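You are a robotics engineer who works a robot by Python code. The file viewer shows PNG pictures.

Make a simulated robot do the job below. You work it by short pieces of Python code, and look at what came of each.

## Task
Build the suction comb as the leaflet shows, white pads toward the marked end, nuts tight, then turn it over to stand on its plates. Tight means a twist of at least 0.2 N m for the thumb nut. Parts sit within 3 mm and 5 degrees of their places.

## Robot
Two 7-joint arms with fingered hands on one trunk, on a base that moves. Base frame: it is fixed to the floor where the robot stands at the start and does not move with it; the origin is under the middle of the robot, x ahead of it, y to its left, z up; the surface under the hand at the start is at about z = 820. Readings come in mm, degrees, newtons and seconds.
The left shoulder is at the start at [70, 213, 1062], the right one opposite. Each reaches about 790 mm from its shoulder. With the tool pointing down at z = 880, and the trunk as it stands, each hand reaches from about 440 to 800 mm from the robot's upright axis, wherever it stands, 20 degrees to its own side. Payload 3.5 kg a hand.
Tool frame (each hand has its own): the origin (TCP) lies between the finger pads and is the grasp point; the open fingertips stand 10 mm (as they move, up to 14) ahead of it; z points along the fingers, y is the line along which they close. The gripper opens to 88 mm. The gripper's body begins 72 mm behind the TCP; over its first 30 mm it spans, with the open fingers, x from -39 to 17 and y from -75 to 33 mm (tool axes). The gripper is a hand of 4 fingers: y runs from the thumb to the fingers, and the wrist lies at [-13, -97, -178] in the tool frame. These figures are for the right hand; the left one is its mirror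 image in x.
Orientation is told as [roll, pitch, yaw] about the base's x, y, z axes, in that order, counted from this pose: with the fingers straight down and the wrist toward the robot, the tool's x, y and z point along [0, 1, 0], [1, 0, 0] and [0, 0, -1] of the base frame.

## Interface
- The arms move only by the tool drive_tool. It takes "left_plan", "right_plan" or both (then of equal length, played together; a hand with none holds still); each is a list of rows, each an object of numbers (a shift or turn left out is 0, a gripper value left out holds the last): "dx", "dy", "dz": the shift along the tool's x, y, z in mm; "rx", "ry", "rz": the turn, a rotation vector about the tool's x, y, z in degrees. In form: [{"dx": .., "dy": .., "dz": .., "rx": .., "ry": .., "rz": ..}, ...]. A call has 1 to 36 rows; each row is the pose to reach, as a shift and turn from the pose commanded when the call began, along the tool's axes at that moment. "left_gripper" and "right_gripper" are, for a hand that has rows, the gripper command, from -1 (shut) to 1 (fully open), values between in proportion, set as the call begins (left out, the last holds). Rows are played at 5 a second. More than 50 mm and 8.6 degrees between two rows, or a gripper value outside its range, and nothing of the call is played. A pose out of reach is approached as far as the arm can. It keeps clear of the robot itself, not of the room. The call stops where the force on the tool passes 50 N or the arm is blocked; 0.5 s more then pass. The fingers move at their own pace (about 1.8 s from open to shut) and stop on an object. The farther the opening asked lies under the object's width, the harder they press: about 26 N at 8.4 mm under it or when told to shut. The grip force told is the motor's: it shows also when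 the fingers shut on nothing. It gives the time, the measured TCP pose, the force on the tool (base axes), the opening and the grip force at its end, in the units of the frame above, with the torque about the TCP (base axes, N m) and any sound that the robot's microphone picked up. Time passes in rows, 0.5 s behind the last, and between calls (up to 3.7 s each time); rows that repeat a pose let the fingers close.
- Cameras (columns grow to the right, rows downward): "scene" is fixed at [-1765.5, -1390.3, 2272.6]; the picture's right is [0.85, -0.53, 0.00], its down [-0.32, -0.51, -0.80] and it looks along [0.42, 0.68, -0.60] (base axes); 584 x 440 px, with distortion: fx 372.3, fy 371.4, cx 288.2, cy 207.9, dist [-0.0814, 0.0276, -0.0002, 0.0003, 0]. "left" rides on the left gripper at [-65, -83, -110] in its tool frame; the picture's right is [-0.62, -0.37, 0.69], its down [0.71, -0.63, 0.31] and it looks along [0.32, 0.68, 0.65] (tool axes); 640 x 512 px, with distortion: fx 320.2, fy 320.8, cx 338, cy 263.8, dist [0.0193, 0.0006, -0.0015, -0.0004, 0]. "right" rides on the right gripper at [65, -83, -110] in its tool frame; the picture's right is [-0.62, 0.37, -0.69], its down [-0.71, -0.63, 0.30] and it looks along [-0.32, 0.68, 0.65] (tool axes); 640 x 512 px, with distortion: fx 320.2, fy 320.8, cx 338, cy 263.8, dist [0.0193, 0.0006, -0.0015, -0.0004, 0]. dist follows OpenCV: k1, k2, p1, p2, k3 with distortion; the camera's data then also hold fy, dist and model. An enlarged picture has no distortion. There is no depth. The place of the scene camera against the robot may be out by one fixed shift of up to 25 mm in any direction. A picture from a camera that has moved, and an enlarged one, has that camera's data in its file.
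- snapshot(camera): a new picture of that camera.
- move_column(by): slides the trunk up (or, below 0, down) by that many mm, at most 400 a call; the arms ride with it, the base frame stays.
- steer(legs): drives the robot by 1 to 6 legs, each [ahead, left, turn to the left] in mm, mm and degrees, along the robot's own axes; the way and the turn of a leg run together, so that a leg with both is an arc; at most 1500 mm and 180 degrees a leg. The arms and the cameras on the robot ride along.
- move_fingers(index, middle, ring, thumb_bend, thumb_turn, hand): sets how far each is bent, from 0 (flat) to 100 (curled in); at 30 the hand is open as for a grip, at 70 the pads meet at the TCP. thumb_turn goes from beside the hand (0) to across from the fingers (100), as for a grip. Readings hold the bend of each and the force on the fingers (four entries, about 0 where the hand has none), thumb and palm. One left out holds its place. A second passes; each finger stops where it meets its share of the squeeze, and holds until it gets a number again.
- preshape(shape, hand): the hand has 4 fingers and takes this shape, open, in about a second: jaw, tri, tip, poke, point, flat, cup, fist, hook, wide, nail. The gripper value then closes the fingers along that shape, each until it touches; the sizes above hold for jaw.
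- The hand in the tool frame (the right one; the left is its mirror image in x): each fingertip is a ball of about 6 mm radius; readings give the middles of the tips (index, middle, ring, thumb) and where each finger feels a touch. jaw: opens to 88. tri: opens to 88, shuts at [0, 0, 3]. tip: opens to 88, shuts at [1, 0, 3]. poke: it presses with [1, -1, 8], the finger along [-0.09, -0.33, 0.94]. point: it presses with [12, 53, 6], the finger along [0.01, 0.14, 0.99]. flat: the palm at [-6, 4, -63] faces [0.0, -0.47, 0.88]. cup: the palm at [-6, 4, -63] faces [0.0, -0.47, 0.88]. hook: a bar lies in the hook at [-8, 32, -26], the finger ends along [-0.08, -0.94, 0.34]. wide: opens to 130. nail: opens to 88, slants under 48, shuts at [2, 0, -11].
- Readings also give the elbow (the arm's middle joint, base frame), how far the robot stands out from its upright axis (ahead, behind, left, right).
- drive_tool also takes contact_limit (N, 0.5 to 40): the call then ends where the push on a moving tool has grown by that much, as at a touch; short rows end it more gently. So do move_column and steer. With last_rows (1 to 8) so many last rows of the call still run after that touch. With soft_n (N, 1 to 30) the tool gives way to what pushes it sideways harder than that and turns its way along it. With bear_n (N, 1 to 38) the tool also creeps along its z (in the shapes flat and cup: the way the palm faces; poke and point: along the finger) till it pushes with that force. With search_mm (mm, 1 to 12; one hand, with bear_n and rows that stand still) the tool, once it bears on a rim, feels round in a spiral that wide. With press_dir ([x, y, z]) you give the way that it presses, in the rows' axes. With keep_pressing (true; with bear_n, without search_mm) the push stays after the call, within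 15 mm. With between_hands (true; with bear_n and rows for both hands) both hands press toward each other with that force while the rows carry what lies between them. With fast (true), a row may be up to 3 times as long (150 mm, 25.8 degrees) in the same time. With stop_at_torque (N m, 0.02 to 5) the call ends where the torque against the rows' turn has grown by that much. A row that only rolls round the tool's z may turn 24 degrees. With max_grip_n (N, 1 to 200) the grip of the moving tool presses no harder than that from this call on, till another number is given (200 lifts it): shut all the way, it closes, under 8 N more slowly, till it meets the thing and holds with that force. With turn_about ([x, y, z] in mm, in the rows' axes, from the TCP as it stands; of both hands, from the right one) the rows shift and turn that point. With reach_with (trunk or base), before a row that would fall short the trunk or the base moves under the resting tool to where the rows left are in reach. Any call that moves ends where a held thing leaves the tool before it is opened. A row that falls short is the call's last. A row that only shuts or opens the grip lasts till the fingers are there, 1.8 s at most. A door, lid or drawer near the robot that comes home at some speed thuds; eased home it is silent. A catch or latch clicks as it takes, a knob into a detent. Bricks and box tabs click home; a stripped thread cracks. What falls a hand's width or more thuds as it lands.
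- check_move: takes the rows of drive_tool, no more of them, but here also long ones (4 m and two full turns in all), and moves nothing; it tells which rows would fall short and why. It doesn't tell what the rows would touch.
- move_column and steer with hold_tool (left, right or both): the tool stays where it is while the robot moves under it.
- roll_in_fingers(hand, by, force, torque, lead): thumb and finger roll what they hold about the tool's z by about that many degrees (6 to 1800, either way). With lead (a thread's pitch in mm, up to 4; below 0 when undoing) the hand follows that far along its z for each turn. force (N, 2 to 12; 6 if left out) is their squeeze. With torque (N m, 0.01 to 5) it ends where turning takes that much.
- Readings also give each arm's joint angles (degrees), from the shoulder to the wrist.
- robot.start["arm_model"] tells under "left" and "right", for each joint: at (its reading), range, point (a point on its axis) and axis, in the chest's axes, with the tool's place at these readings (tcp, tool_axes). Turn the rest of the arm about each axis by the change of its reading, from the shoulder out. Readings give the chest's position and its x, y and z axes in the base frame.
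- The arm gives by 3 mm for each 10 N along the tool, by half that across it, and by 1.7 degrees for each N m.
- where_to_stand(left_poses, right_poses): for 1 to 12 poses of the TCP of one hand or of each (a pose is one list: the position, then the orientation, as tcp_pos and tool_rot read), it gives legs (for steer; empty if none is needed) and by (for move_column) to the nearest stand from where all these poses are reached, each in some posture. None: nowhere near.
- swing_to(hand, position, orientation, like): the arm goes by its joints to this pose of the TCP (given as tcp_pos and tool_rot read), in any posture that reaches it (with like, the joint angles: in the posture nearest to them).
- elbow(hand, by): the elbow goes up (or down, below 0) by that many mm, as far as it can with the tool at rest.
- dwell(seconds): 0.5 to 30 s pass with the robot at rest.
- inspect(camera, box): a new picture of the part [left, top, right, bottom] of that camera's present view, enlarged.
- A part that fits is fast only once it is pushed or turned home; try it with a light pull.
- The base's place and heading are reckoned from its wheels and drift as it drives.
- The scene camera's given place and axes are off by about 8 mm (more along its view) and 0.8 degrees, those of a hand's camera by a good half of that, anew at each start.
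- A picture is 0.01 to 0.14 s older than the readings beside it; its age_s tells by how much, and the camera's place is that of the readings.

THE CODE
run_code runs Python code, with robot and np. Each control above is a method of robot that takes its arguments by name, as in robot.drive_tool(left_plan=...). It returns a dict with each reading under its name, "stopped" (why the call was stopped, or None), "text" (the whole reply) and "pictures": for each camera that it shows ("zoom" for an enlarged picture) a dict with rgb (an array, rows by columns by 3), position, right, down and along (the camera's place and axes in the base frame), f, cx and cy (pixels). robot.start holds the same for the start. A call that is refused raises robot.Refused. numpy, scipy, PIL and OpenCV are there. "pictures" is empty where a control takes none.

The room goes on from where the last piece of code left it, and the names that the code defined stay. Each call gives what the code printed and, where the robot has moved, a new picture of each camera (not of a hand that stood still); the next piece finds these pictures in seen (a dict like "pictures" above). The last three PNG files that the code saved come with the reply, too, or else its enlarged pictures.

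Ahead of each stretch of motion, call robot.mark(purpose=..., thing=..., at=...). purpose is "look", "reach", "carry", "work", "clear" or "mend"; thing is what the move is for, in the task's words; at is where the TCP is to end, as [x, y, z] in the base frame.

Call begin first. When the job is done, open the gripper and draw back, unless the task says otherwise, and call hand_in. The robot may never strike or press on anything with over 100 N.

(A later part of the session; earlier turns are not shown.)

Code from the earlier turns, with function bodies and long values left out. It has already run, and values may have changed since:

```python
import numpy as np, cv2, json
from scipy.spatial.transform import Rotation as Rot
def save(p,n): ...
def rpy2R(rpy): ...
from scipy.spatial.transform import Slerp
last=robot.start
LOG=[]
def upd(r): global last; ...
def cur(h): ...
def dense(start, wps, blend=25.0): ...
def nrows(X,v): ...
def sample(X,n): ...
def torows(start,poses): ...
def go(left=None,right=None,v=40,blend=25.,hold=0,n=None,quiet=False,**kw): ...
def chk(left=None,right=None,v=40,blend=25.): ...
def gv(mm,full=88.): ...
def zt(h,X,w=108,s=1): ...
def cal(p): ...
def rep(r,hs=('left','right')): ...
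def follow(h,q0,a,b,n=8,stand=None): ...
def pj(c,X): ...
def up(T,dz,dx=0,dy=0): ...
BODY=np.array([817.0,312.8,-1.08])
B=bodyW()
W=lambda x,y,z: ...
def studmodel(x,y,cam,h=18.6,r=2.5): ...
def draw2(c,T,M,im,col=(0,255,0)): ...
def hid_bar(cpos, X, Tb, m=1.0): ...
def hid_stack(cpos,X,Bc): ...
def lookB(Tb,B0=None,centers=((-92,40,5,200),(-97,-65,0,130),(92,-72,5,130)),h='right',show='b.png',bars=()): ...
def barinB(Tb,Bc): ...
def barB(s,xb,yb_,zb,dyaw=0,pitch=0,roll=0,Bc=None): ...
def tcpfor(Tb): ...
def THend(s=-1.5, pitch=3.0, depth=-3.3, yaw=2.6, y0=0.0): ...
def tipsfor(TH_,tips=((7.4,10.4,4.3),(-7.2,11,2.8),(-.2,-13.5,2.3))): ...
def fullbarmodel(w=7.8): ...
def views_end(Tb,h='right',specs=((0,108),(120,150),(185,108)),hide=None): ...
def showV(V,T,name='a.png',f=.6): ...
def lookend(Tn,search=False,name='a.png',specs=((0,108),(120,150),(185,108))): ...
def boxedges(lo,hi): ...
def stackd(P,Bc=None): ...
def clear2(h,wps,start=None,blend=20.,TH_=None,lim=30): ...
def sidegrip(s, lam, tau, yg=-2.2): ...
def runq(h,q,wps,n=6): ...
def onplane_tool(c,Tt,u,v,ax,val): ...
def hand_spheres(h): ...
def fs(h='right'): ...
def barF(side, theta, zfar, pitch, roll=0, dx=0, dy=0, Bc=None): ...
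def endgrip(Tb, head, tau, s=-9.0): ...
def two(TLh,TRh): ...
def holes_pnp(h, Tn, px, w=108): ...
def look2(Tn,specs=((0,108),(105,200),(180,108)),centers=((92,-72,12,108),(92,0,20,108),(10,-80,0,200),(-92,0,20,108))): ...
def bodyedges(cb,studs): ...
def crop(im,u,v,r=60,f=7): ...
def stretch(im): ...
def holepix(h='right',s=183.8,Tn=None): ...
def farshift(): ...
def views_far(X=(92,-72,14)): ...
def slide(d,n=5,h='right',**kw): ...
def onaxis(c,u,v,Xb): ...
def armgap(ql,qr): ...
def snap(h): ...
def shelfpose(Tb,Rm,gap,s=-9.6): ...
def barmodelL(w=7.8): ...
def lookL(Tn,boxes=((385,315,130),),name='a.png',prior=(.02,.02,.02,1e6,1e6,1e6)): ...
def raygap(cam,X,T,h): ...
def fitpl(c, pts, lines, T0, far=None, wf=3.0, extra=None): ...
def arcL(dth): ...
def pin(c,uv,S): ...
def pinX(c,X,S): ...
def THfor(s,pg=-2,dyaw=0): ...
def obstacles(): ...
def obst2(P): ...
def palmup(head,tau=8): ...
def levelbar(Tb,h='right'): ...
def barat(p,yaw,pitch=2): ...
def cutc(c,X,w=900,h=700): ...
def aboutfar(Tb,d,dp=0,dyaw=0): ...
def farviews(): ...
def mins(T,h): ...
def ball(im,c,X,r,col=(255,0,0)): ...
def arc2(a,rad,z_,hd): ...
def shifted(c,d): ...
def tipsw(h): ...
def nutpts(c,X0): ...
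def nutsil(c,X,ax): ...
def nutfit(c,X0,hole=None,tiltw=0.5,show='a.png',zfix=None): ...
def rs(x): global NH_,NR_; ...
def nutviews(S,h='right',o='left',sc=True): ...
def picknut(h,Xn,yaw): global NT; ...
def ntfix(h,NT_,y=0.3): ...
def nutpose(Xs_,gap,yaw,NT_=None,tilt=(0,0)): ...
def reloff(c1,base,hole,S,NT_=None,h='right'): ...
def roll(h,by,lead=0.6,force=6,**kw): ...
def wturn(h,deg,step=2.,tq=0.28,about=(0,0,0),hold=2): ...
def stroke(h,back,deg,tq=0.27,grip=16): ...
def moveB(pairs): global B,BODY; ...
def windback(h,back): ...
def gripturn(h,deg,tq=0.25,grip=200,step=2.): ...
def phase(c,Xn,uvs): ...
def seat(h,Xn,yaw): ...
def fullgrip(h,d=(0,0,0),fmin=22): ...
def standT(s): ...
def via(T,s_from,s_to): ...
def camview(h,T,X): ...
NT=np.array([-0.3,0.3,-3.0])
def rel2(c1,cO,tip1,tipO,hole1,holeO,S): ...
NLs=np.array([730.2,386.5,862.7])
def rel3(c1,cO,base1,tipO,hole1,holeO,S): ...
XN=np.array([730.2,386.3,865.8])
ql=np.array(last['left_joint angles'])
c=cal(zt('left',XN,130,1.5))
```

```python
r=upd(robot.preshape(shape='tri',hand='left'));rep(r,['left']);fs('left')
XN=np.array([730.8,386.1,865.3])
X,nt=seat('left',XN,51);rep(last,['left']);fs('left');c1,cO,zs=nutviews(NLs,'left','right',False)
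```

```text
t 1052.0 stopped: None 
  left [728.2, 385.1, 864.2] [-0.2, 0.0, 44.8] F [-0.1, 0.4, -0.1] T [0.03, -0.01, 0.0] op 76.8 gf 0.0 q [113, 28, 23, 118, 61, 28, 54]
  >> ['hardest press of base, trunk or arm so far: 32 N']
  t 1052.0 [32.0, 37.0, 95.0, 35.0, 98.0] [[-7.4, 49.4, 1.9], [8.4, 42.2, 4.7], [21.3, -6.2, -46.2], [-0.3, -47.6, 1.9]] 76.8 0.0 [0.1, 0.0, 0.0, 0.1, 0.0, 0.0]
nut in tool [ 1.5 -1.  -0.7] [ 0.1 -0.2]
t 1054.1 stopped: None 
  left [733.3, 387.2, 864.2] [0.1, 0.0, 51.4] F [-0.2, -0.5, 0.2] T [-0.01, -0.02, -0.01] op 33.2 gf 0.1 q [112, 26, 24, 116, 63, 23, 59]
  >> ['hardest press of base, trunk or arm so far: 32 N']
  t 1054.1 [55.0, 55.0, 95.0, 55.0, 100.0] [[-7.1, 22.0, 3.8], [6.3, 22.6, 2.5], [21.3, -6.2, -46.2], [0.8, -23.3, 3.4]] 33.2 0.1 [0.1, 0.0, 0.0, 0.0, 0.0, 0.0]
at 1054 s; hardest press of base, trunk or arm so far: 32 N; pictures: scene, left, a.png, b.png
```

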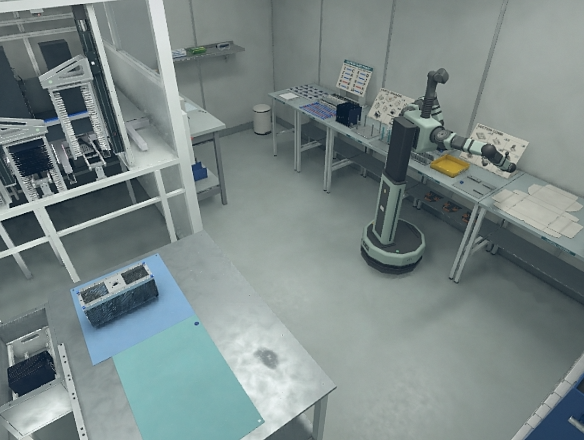

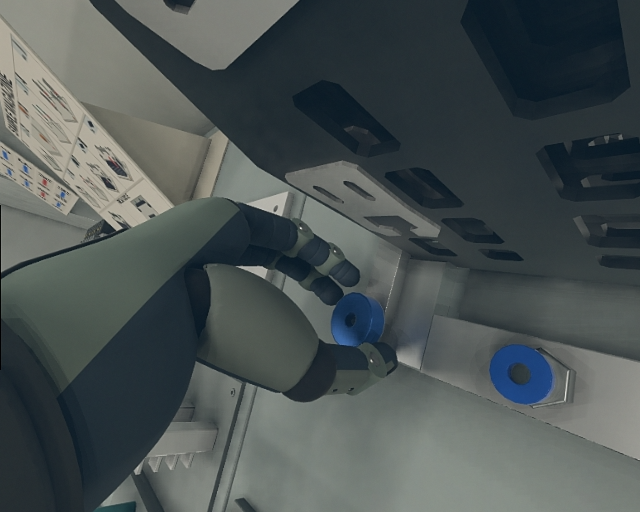

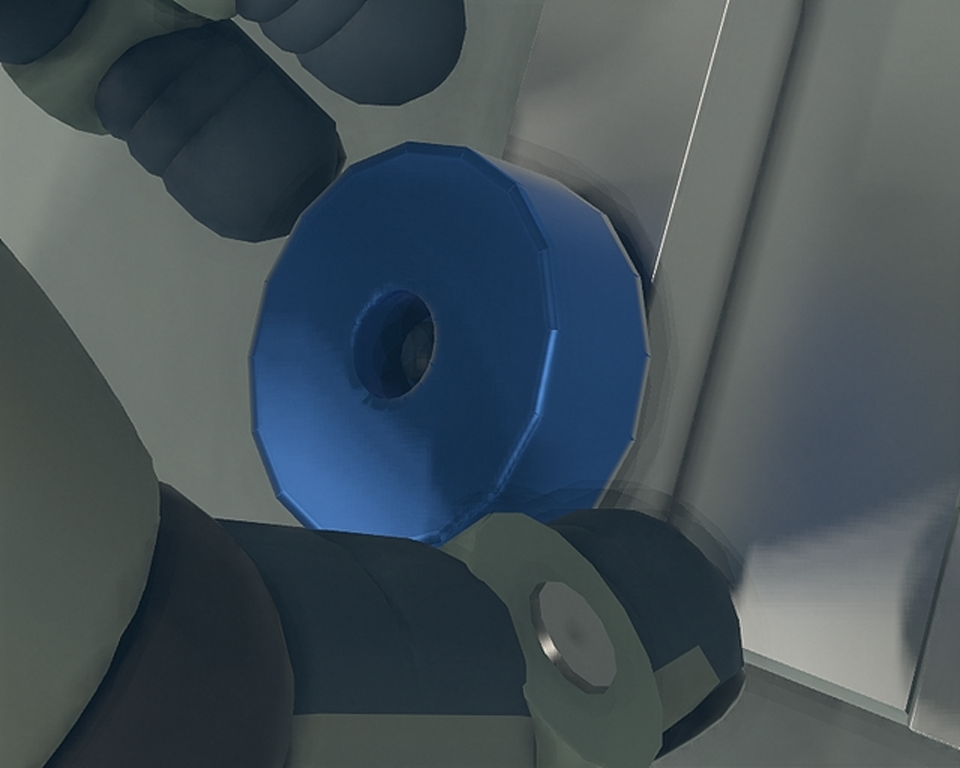

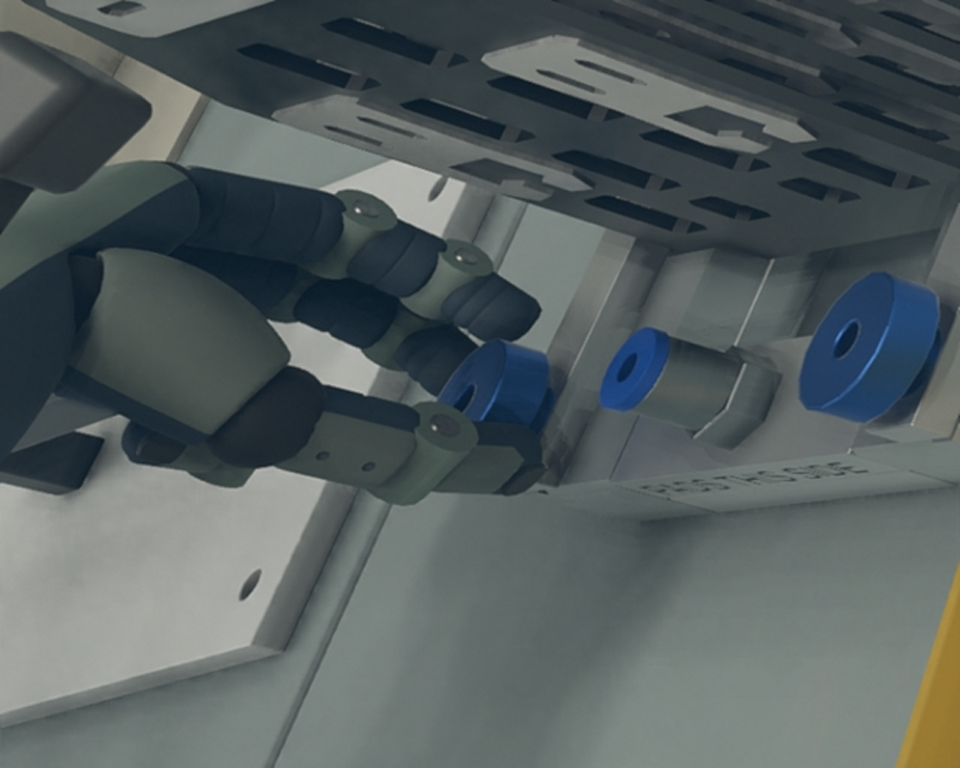

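```python
ok=fullgrip('left',(1.2,-1.6,0));print(ok);rep(last,['left'])
if ok:
    r=wturn('left',34,step=2,tq=0.27)
c1,cO,zs=nutviews(NLs,'left','right',False)
```

```text
grip 1055.6 [-0.6, -0.3, 0.9] [0.0, 0.03, -0.04] [13.9, 12.0, 24.6] [[-5.6, 14.2, 3.5], [6.9, 11.9, 3.0], [1.1, -15.7, 1.5]]
True
t 1055.6 stopped: None 
  left [730.1, 387.0, 862.5] [0.1, 0.0, 51.3] F [-0.6, -0.3, 0.9] T [0.0, 0.03, -0.04] op 15.8 gf 26.2 q [112, 26, 24, 116, 63, 24, 60]
  >> ['hardest press of base, trunk or arm so far: 32 N']
t 1062.3 stopped: None 
  left [728.3, 390.9, 863.7] [0.3, 0.0, 18.0] F [-0.1, 4.5, -0.2] T [0.04, -0.03, 0.27] op 13.4 gf 26.1 q [120, 40, 13, 124, 36, 43, 10]
  >> ['hardest press of base, trunk or arm so far: 32 N']
  t 1062.3 [62.0, 66.0, 100.0, 60.0, 100.0] [[-3.5, 13.5, 3.4], [6.4, 11.2, 2.4], [21.4, -3.4, -55.4], [-0.2, -16.1, 1.9]] 13.4 26.1 [17.1, 19.0, 0.1, 0.1, 26.3, 0.0]
at 1062 s; hardest press of base, trunk or arm so far: 32 N; pictures: scene, left, a.png, b.png
```

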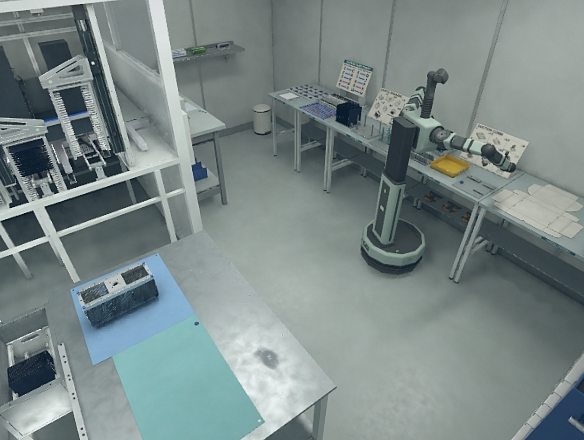

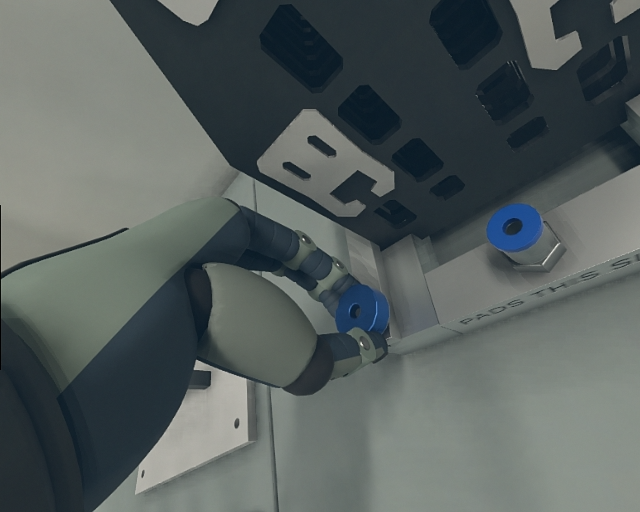

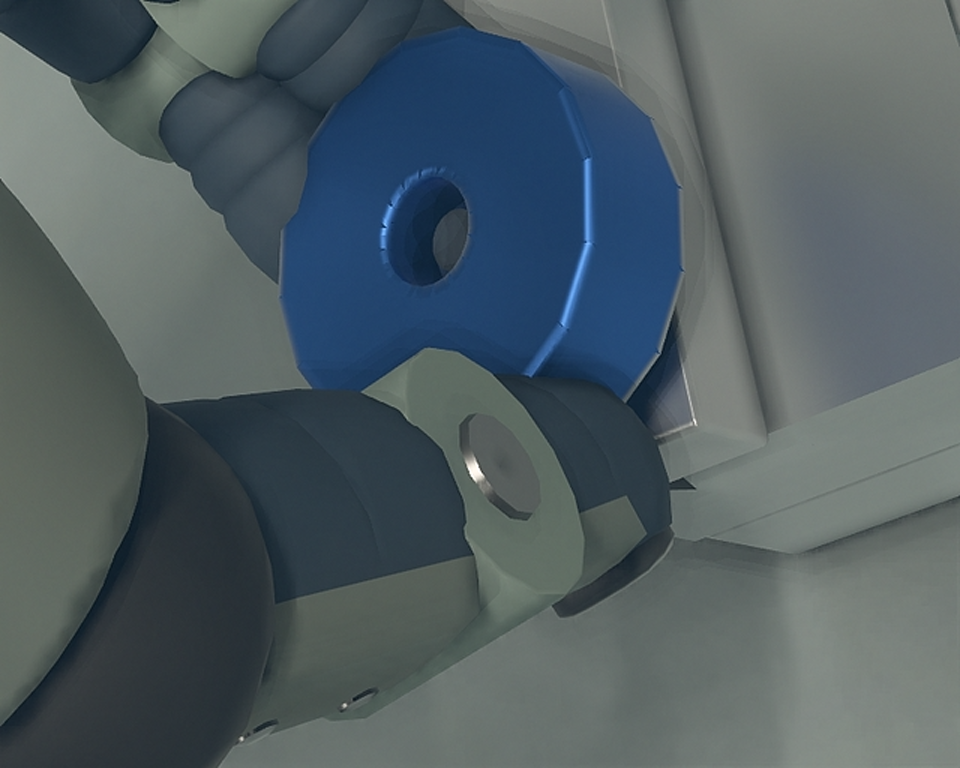

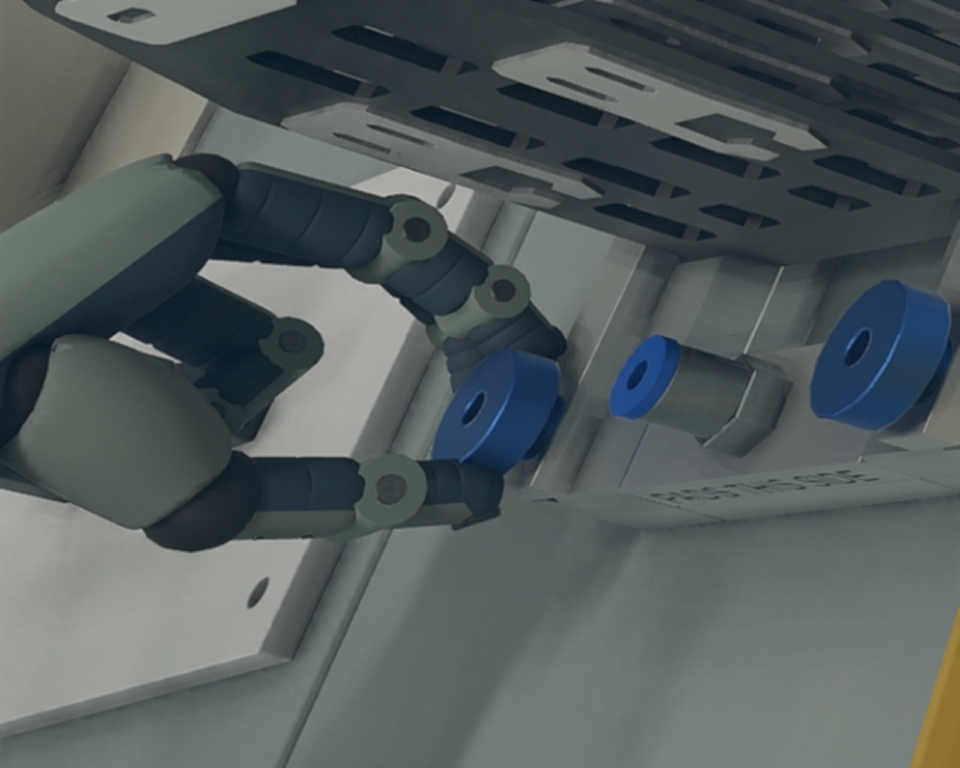

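```python
r=wturn('left',3,step=1.5,tq=0.08,hold=3)
```

```text
t 1063.4 stopped: None 
  left [728.5, 391.0, 863.7] [0.0, 0.2, 14.9] F [-0.9, 4.5, -0.4] T [0.0, -0.02, 0.25] op 13.5 gf 26.8 q [121, 42, 11, 124, 31, 43, 2]
  >> ['hardest press of base, trunk or arm so far: 32 N']
  t 1063.4 [62.0, 66.0, 100.0, 60.0, 100.0] [[-3.5, 13.5, 3.4], [6.4, 11.2, 2.4], [21.4, -3.4, -55.4], [-0.2, -16.1, 1.9]] 13.5 26.8 [17.0, 19.0, 0.0, 0.0, 26.4, 0.1]
at 1063 s; hardest press of base, trunk or arm so far: 32 N; pictures: scene, left
```

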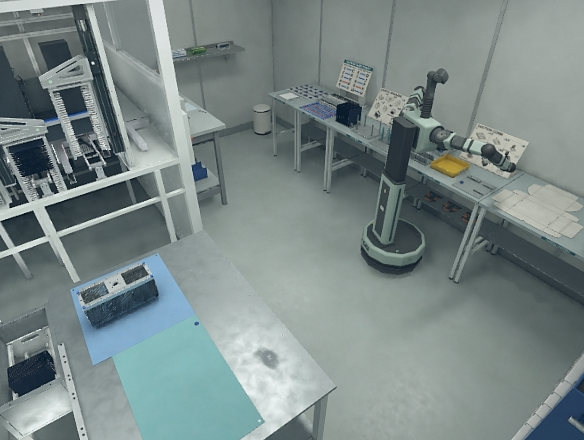

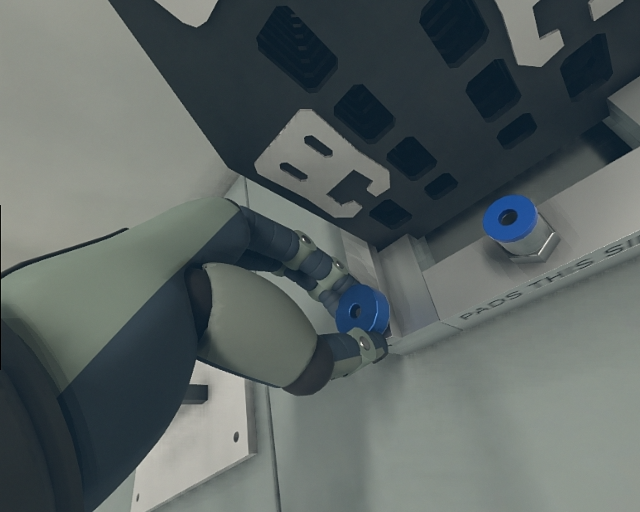

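```python
c1old=c1
c1,cO,zs=nutviews(NLs,'left','right',False)
save(np.hstack([stretch(c1old['rgb'][0:450,250:720]),stretch(c1['rgb'][0:450,250:720])]),'c.png')
print([(l['time_s'],l['left_torque'][2]) for l in LOG[-14:]])
```

```text
[(961.5, -0.01), (963.0, 0.0), (964.9, -0.02), (970.1, -0.01), (971.2, 0.01), (971.9, 0.0), (974.9, -0.03), (1034.2, -0.01), (1051.0, -0.01), (1052.0, 0.0), (1054.1, -0.01), (1055.6, -0.04), (1062.3, 0.27), (1063.4, 0.25)]
at 1063 s; hardest press of base, trunk or arm so far: 32 N; pictures: a.png, b.png, c.png
```

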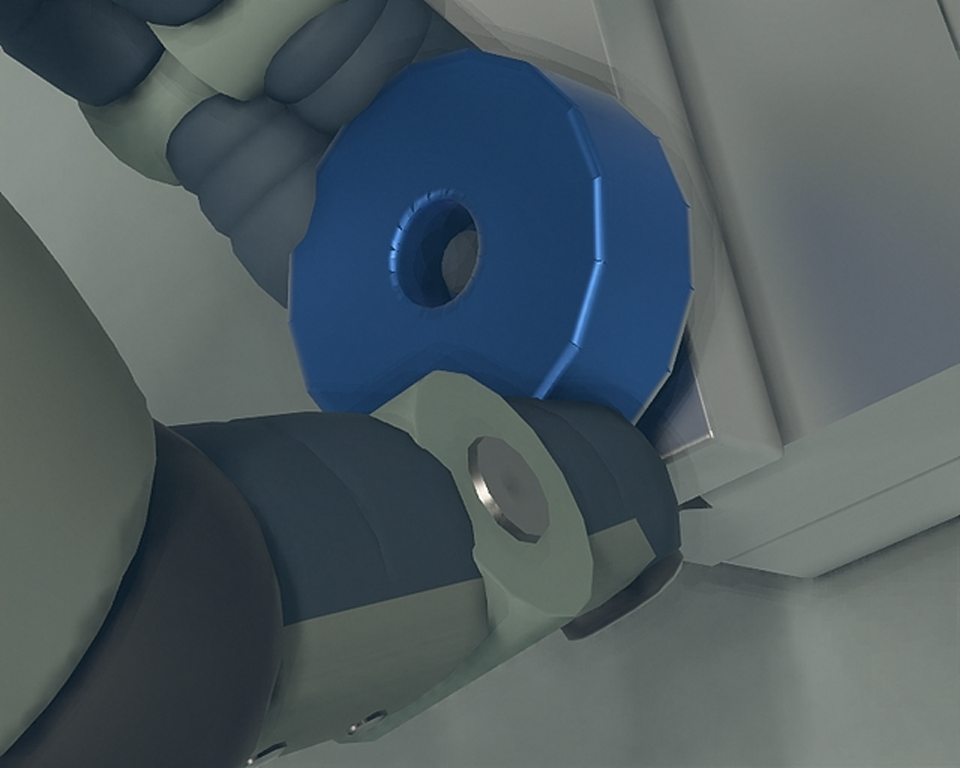

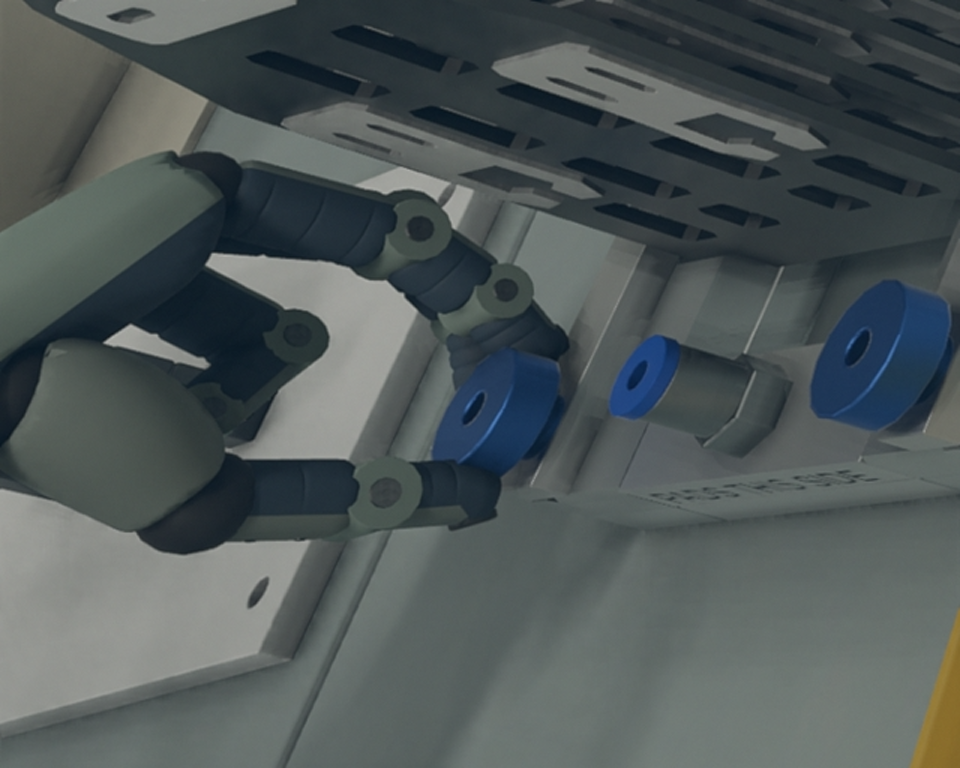

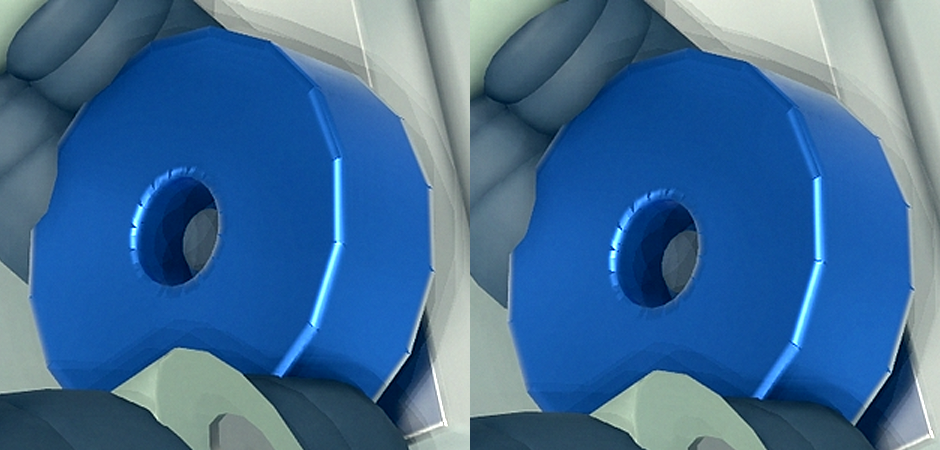

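```python
T0=cur('left');d=T0[1].T@np.array([-0.3,1.2,0])
rows=[dict(dx=float(d[0]*k/3),dy=float(d[1]*k/3),rz=5*k/3) for k in(1,2,3,3,3,3)]
r=upd(robot.drive_tool(left_plan=rows,stop_at_torque=0.12));rep(r,['left']);fs('left')
c1old=c1;c1,cO,zs=nutviews(NLs,'left','right',False)
```

```text
t 1064.7 stopped: None 
  left [728.6, 391.3, 863.8] [0.2, 0.0, 10.1] F [0.5, 3.0, -1.5] T [-0.02, 0.0, 0.32] op 13.5 gf 26.4 q [123, 44, 8, 124, 24, 44, -9]
  >> ['hardest press of base, trunk or arm so far: 32 N']
  t 1064.7 [62.0, 67.0, 100.0, 60.0, 100.0] [[-3.5, 13.5, 3.4], [6.4, 11.5, 1.9], [21.4, -3.4, -55.4], [-0.2, -16.1, 1.9]] 13.5 26.4 [17.8, 18.3, 0.1, 0.0, 26.6, 0.0]
at 1065 s; hardest press of base, trunk or arm so far: 32 N; pictures: scene, left, a.png, b.png
```

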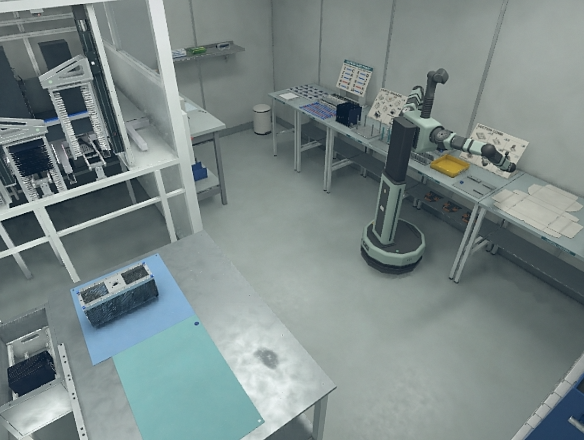

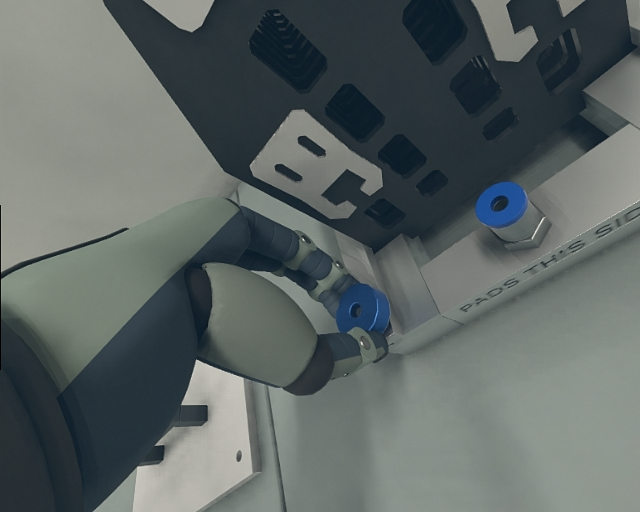

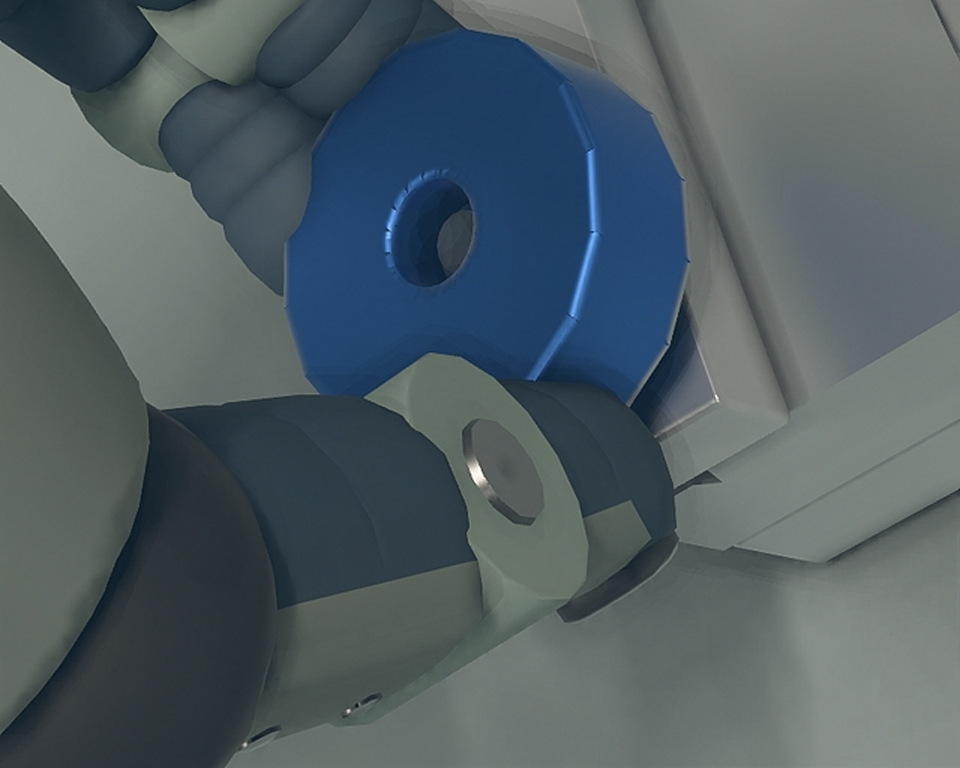

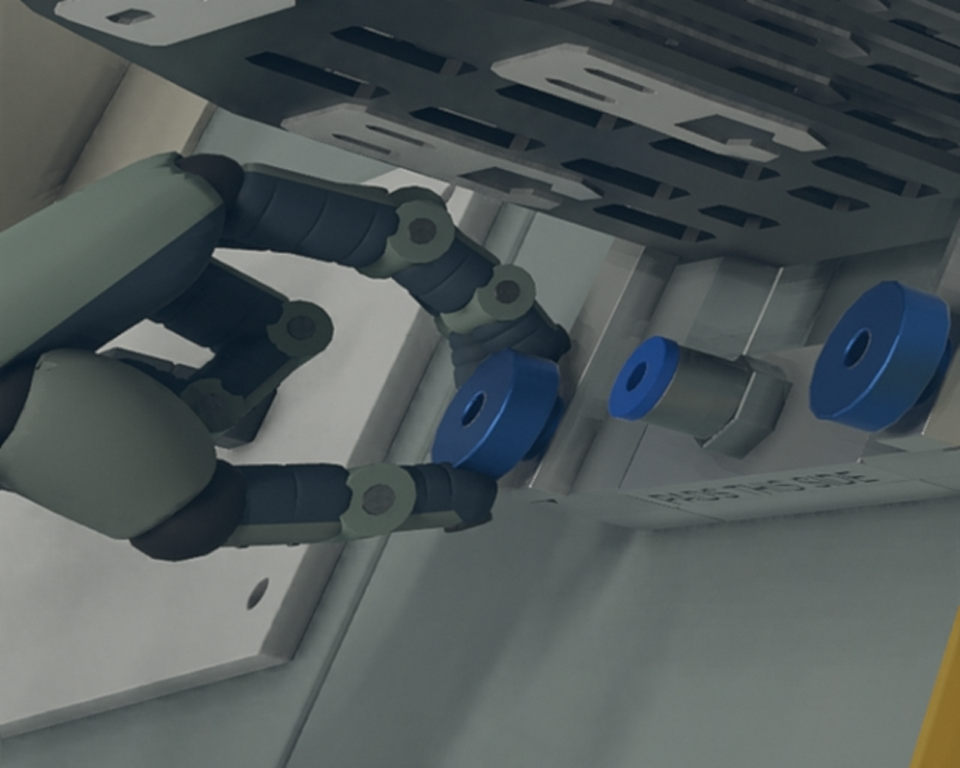

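```python
XB_=np.array([503.5,-125.2,837.3]);T0=cur('left');ql=np.array(last['left_joint angles']);YW=-55
Ta=(np.array([729.5,388.5,864.]),rpy2R([0,0,26]))
slr=Slerp([0,1],Rot.from_matrix([T0[1],Ta[1]]))
pre=[(T0[0]+(Ta[0]-T0[0])*s,slr(s).as_matrix()) for s in(0.13,0.36,0.66,1.0)]
wp=[(Ta[0]+[-5,0,32],rpy2R([0,0,28])),(np.array([695,330,930.]),rpy2R([0,0,22])),(np.array([640,110,932.]),rpy2R([0,0,-18])),(np.array([530,-95,915.]),rpy2R([0,0,-50])),(XB_+[0,0,34],rpy2R([0,0,YW]))]
runq('left',ql,[T0,Ta]+wp+[(XB_-[0,0,2],wp[-1][1])]);print(clear2('left',wp,start=Ta,lim=40))
XL=dense(Ta,wp,20);n=nrows(XL,36);PL=pre+sample(XL,n);PL+=[PL[-1]];print(len(PL))
pl=dict(left_plan=torows(T0,PL));print(robot.check_move(**pl)['text'].split('\n')[0]);print(min(two(a,cur('right'))[0] for a in PL))
```

```text
[730. 388. 864.] [ 0.  0. 26.] [117  36  17 122  46  40  25] 34 21 0.0
   [724. 388. 896.] [ 0.  0. 28.] [125  30  12 127  45  35  32] 8 17 0.0
   [695. 330. 930.] [ 0.  0. 22.] [129  18  18 136  50  32  45] 13 8 0.0
   [640. 110. 932.] [  0.   0. -18.] [119   1  48 129  58  32  29] 33 7 0.0
   [530. -95. 915.] [  0.   0. -50.] [ 97 -17  72 100  63  33 -10] 40 6 0.0
   [ 504. -125.  871.] [  0.   0. -55.] [ 76 -17  79  90  64  46 -33] 23 6 0.0
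   [ 504. -125.  835.] [  0.   0. -55.] [ 58 -12  88  86  57  59 -58] 25 7 0.0
{('hand', 'table'): (np.float64(34.0), 0.0, 0), ('hand', 'body'): (np.float64(2.0), 0.0, 0), ('hand', 'stack'): (np.float64(13.5), 0.0, 9)}
26
every row is in reach
147.4
at 1065 s; hardest press of base, trunk or arm so far: 32 N; pictures: scene
```

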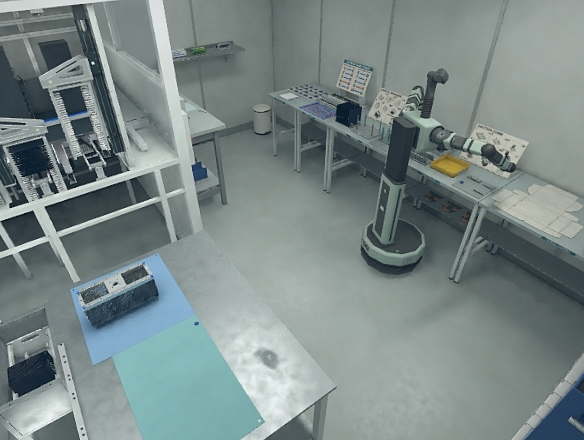

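```python
robot.mark(purpose='clear',thing='thumb nut',at=[724,388,896])
Tb=wp[0];PL=pre+sample(dense(Ta,[Tb]),3)
r=upd(robot.drive_tool(left_plan=torows(T0,PL),left_gripper=gv(34)));rep(r,['left'])
cNL=cal(zt('left',XN,130,1.5));save(cNL,'b.png')
if not r['stopped']:
    robot.mark(purpose='reach',thing='thumb nut',at=[503,-125,835])
    wp2=[(np.array([700,330,925.]),rpy2R([0,0,22])),(np.array([650,110,928.]),rpy2R([0,0,-18]))]+wp[3:]
    r=go(left=wp2,v=38,blend=20)
    if not r['stopped']:
        r=upd(robot.preshape(shape='tip',hand='left'));fs('left')
        c=cal(zt('left',XB_,106,1.5));X,ax,tl=nutfit(c,XB_,tiltw=5);print(X,tl);X2,_,_=nutfit(c,XB_,tiltw=5,zfix=837.3,show=None);print(X2)
```

```text
t 1066.5 stopped: None 
  left [725.5, 385.7, 895.5] [-0.1, 0.2, 27.0] F [0.2, -0.3, 0.5] T [0.02, -0.02, 0.04] op 34.2 gf 0.0 q [124, 36, 17, 127, 51, 37, 29]
  >> ['hardest press of base, trunk or arm so far: 32 N']
t 1070.8 stopped: None 
  left [505.5, -127.6, 875.0] [0.1, -0.2, -54.9] F [-1.1, -0.3, -0.1] T [-0.01, 0.01, -0.02] op 34.2 gf 0.0 q [88, -21, 71, 92, 59, 38, -22]
  >> ['hardest press of base, trunk or arm so far: 32 N']
  t 1071.7 [30.0, 90.0, 95.0, 33.0, 97.0] [[-1.1, 48.5, 2.4], [8.3, -1.9, -35.6], [21.1, -6.3, -47.0], [0.4, -50.6, 1.2]] 83.4 0.2 [0.0, 0.0, 0.0, 0.0, 0.1, 0.0]
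[ 502.73 -125.88  836.71] [-0.1  0.1]
[ 502.4  -125.77  837.26]
at 1072 s; hardest press of base, trunk or arm so far: 32 N; pictures: scene, left, b.png, a.png
```

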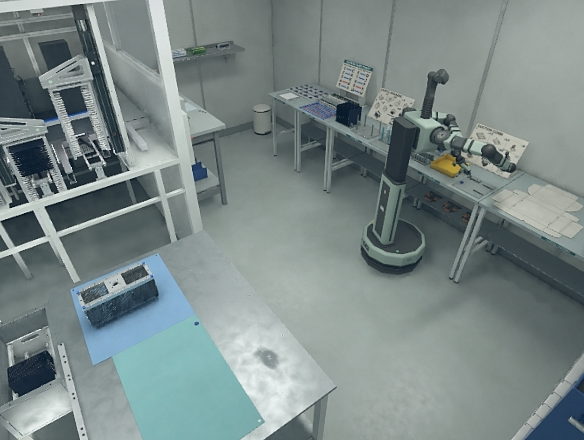

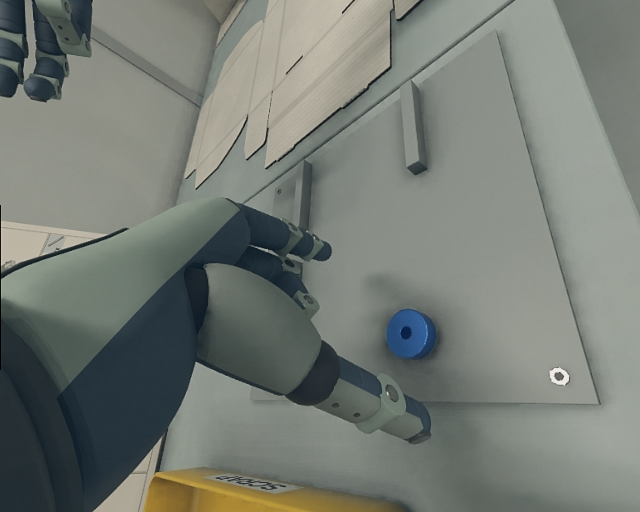

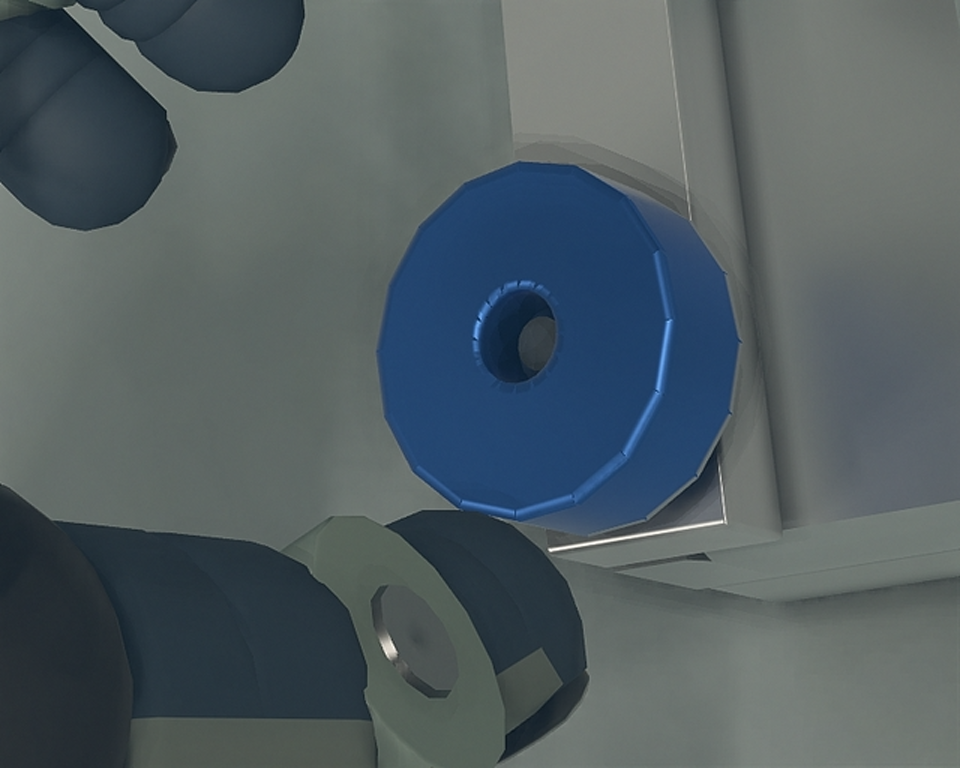

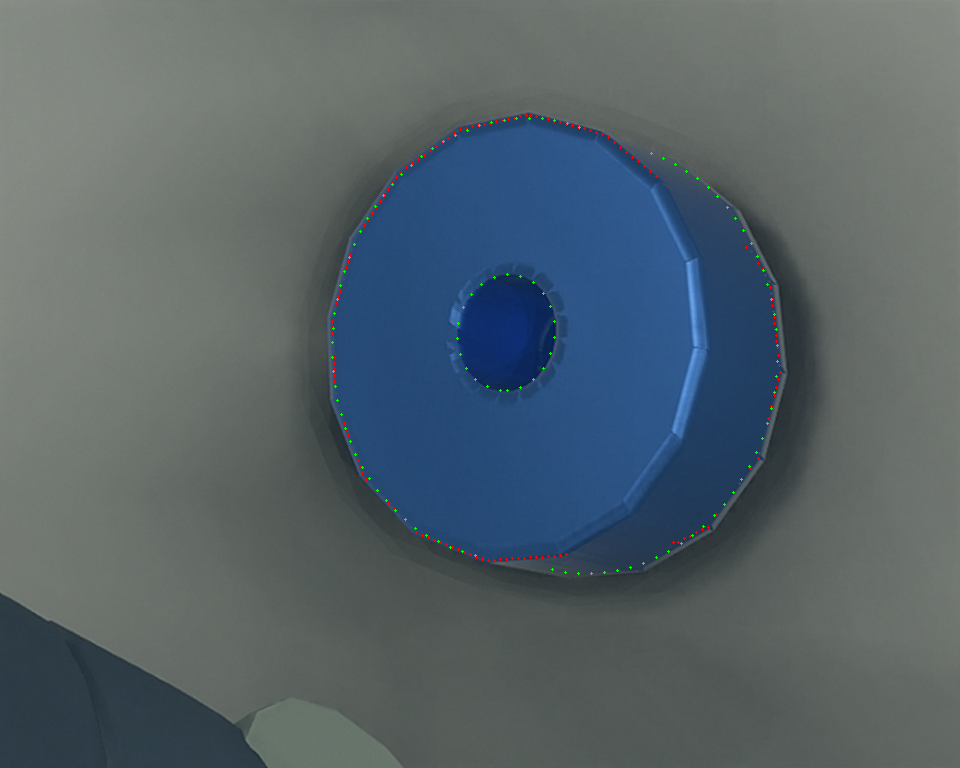

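```python
XB_=np.array([502.4,-125.8,837.3])
c=picknut('left',XB_,YW);print(ntfix('left',NT,y=0.3))
```

```text
t 1073.8 stopped: None 
  left [502.2, -127.2, 833.7] [0.0, 0.3, -54.7] F [-0.6, -0.3, 2.3] T [-0.06, -0.02, 0.03] op 35.0 gf 0.0 q [75, -18, 72, 87, 55, 46, -35]
  >> ['hardest press of base, trunk or arm so far: 32 N']
before closing [ 1.31  0.37 -3.22] [0.2 0.1]
t 1075.3 stopped: None 
  left [502.5, -125.4, 835.0] [0.0, 0.2, -54.7] F [-0.4, -1.2, 2.2] T [-0.08, -0.06, 0.01] op 21.0 gf 4.5 q [75, -18, 72, 87, 55, 46, -35]
  >> ['hardest press of base, trunk or arm so far: 32 N']
  t 1075.3 [59.0, 97.0, 98.0, 60.0, 100.0] [[0.3, 17.5, 3.5], [7.4, -2.4, -44.3], [21.4, -5.9, -51.1], [-1.4, -16.5, 2.7]] 21.0 4.5 [7.3, 0.1, 0.1, 0.0, 4.4, 0.0]
held [ 503.75 -126.48  837.08] [-0.1  0.1] [ 0.39  1.6  -2.09]
[-0.56  0.3  -3.71]
at 1075 s; hardest press of base, trunk or arm so far: 32 N; pictures: scene, left, a.png
```

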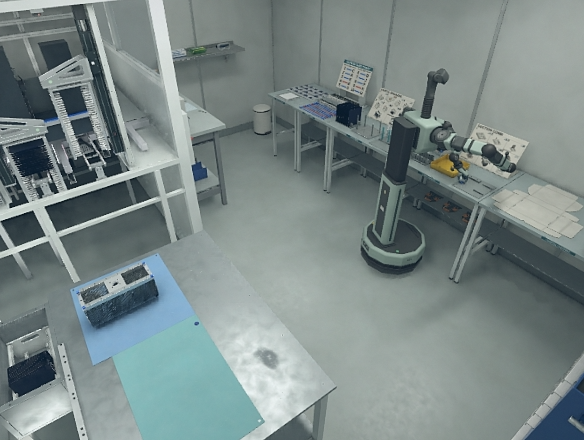

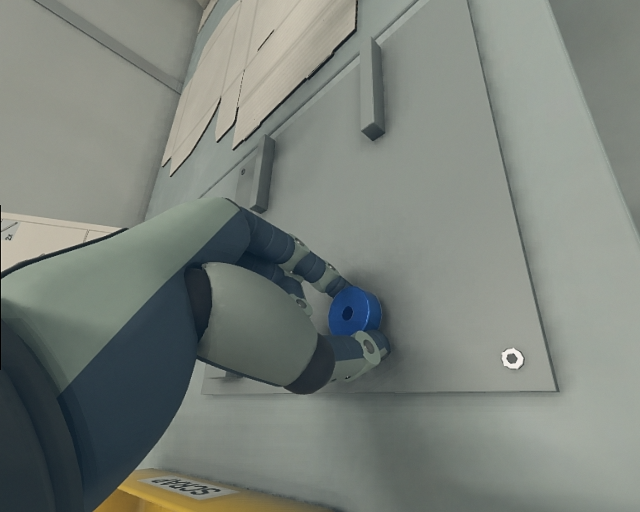

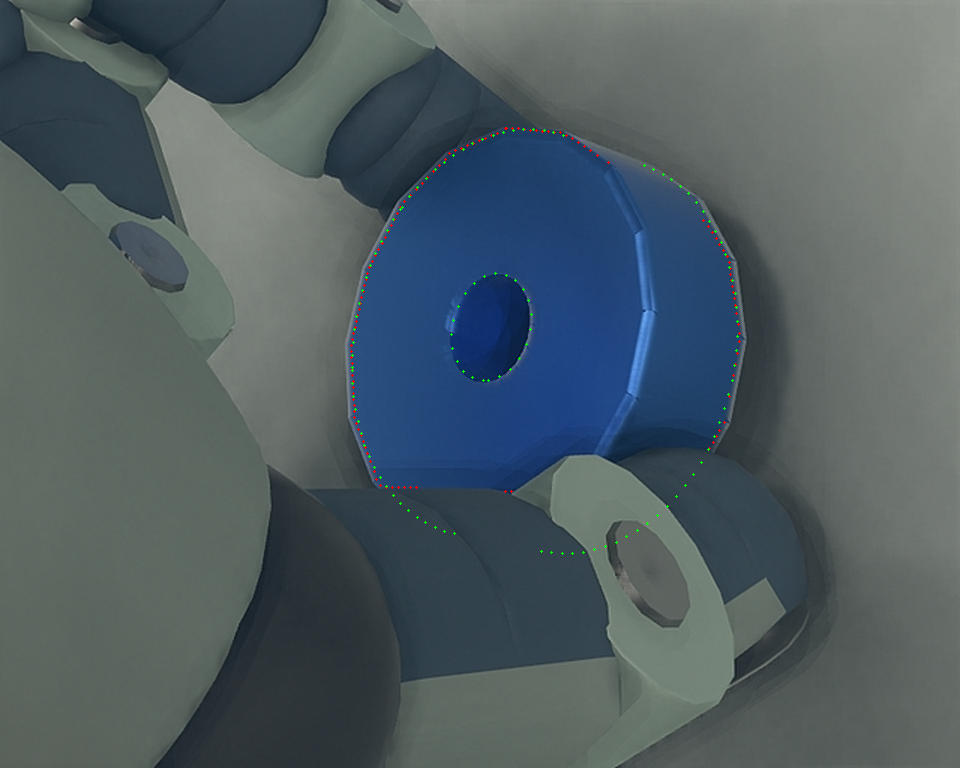

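```python
B=(B[0]+[1.3,1.4,0],B[1]);BODY=np.array([B[0][0],B[0][1],BODY[2]]);FLs=W(91.9,71.9,18.3);print(FLs,W(-91.9,71.9,18.3))
NT=np.array([-0.3,0.5,-3.3]);T0=cur('left');ql=np.array(last['left_joint angles'])
Tn=nutpose(FLs,14,-46)
wp=[up(T0,28),(np.array([530,-90,925.]),rpy2R([0,0,-53])),(np.array([720,190,1022.]),rpy2R([0,0,-47])),(np.array([880,362,1022.]),rpy2R([0,0,-46])),(Tn[0]+[6,10,85],Tn[1]),(Tn[0]+[2,3,25],Tn[1]),Tn]
runq('left',ql,[T0]+wp);print(clear2('left',wp,lim=60));chk(left=wp,v=36,blend=22)
print([{k:v for k,v in mins(nutpose(FLs,-11,y),'left').items() if v<30} for y in(-30,-36,-46,-60,-70,-80)])
```

```text
[913.82 378.91 862.7 ] [730.17 386.33 862.7 ]
   [ 502. -125.  863.] [  0.   0. -55.] [ 66 -15  87  88  66  54 -44] 23 8 0.0
   [530. -90. 925.] [  0.   0. -53.] [ 98 -14  73 103  62  33 -13] 34 7 0.0
   [ 720.  190. 1022.] [  0.   0. -47.] [121  51  60 125  46  10 -51] 67 16 0.0
   [ 880.  362. 1022.] [  0.   0. -46.] [117  59  54  81  42 -20 -90] 49 24 0.0
   [920. 389. 972.] [  0.   0. -46.] [110  52  45  65  27 -29 -90] 16 44 0.0
   [916. 382. 912.] [  0.   0. -46.] [103  49  39  64  14 -27 -84] 13 59 0.0
   [914. 379. 887.] [  0.   0. -46.] [101  47  34  63   6 -26 -79] 8 61 0.0
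{('hand', 'tray'): (np.float64(48.2), 0.0, 17), ('hand', 'table'): (np.float64(5.0), 0.0, 0), ('hand', 'stack'): (np.float64(22.8), 1.0, 16), ('hand', 'body'): (np.float64(25.1), 1.0, 0)}
rows 27
every row is in reach
left fingertips at the last pose, as now bent (base frame): [[927.0, 367.0, 881.0], [919.0, 386.0, 929.0], [927.0, 398.0, 935.0], [903.0, 391.0, 883.0]]
[{'body': 0, 'stack': 0}, {'body': 0, 'stack': 10}, {'body': 0, 'stack': 20}, {'body': 0, 'stack': 23}, {'body': 0, 'stack': 25}, {'body': 0, 'stack': 25}]
at 1075 s; hardest press of base, trunk or arm so far: 32 N; pictures: scene
```

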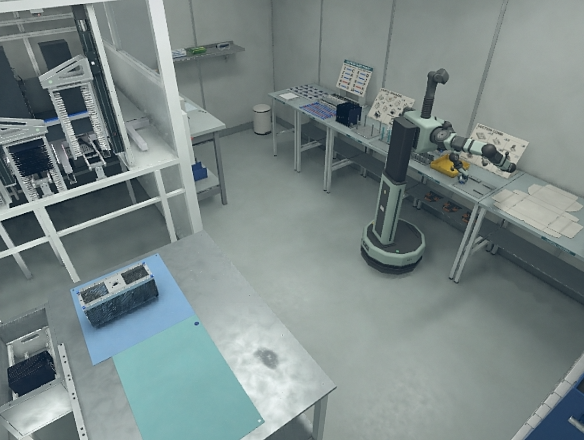

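```python
robot.mark(purpose='carry',thing='thumb nut',at=[914,379,866])
r=go(left=wp,v=34,blend=22,hold=1);fs('left')
c1,cO,zs=nutviews(FLs,'left','right',False)
print(pj(c1,np.array([FLs,FLs-[0,0,11]]))[0].round(),pj(cO,np.array([FLs,FLs-[0,0,11]]))[0].round())
```

```text
t 1081.8 stopped: None 
  left [915.2, 380.3, 884.7] [0.2, -0.3, -46.0] F [0.3, -0.2, 0.4] T [-0.04, -0.04, -0.01] op 21.6 gf 5.0 q [85, 54, 74, 60, 34, -20, -104]
  >> ['hardest press of base, trunk or arm so far: 32 N']
  t 1081.8 [60.0, 99.0, 100.0, 59.0, 100.0] [[0.4, 17.8, 2.4], [7.0, -3.5, -47.5], [21.5, -4.1, -53.5], [0.3, -17.3, 1.6]] 21.6 5.0 [4.6, 0.1, 0.0, 0.0, 4.7, 0.0]
[[637. 361.]
 [731. 389.]] [[480. 412.]
 [522. 433.]]
at 1082 s; hardest press of base, trunk or arm so far: 32 N; pictures: scene, left, a.png, b.png
```

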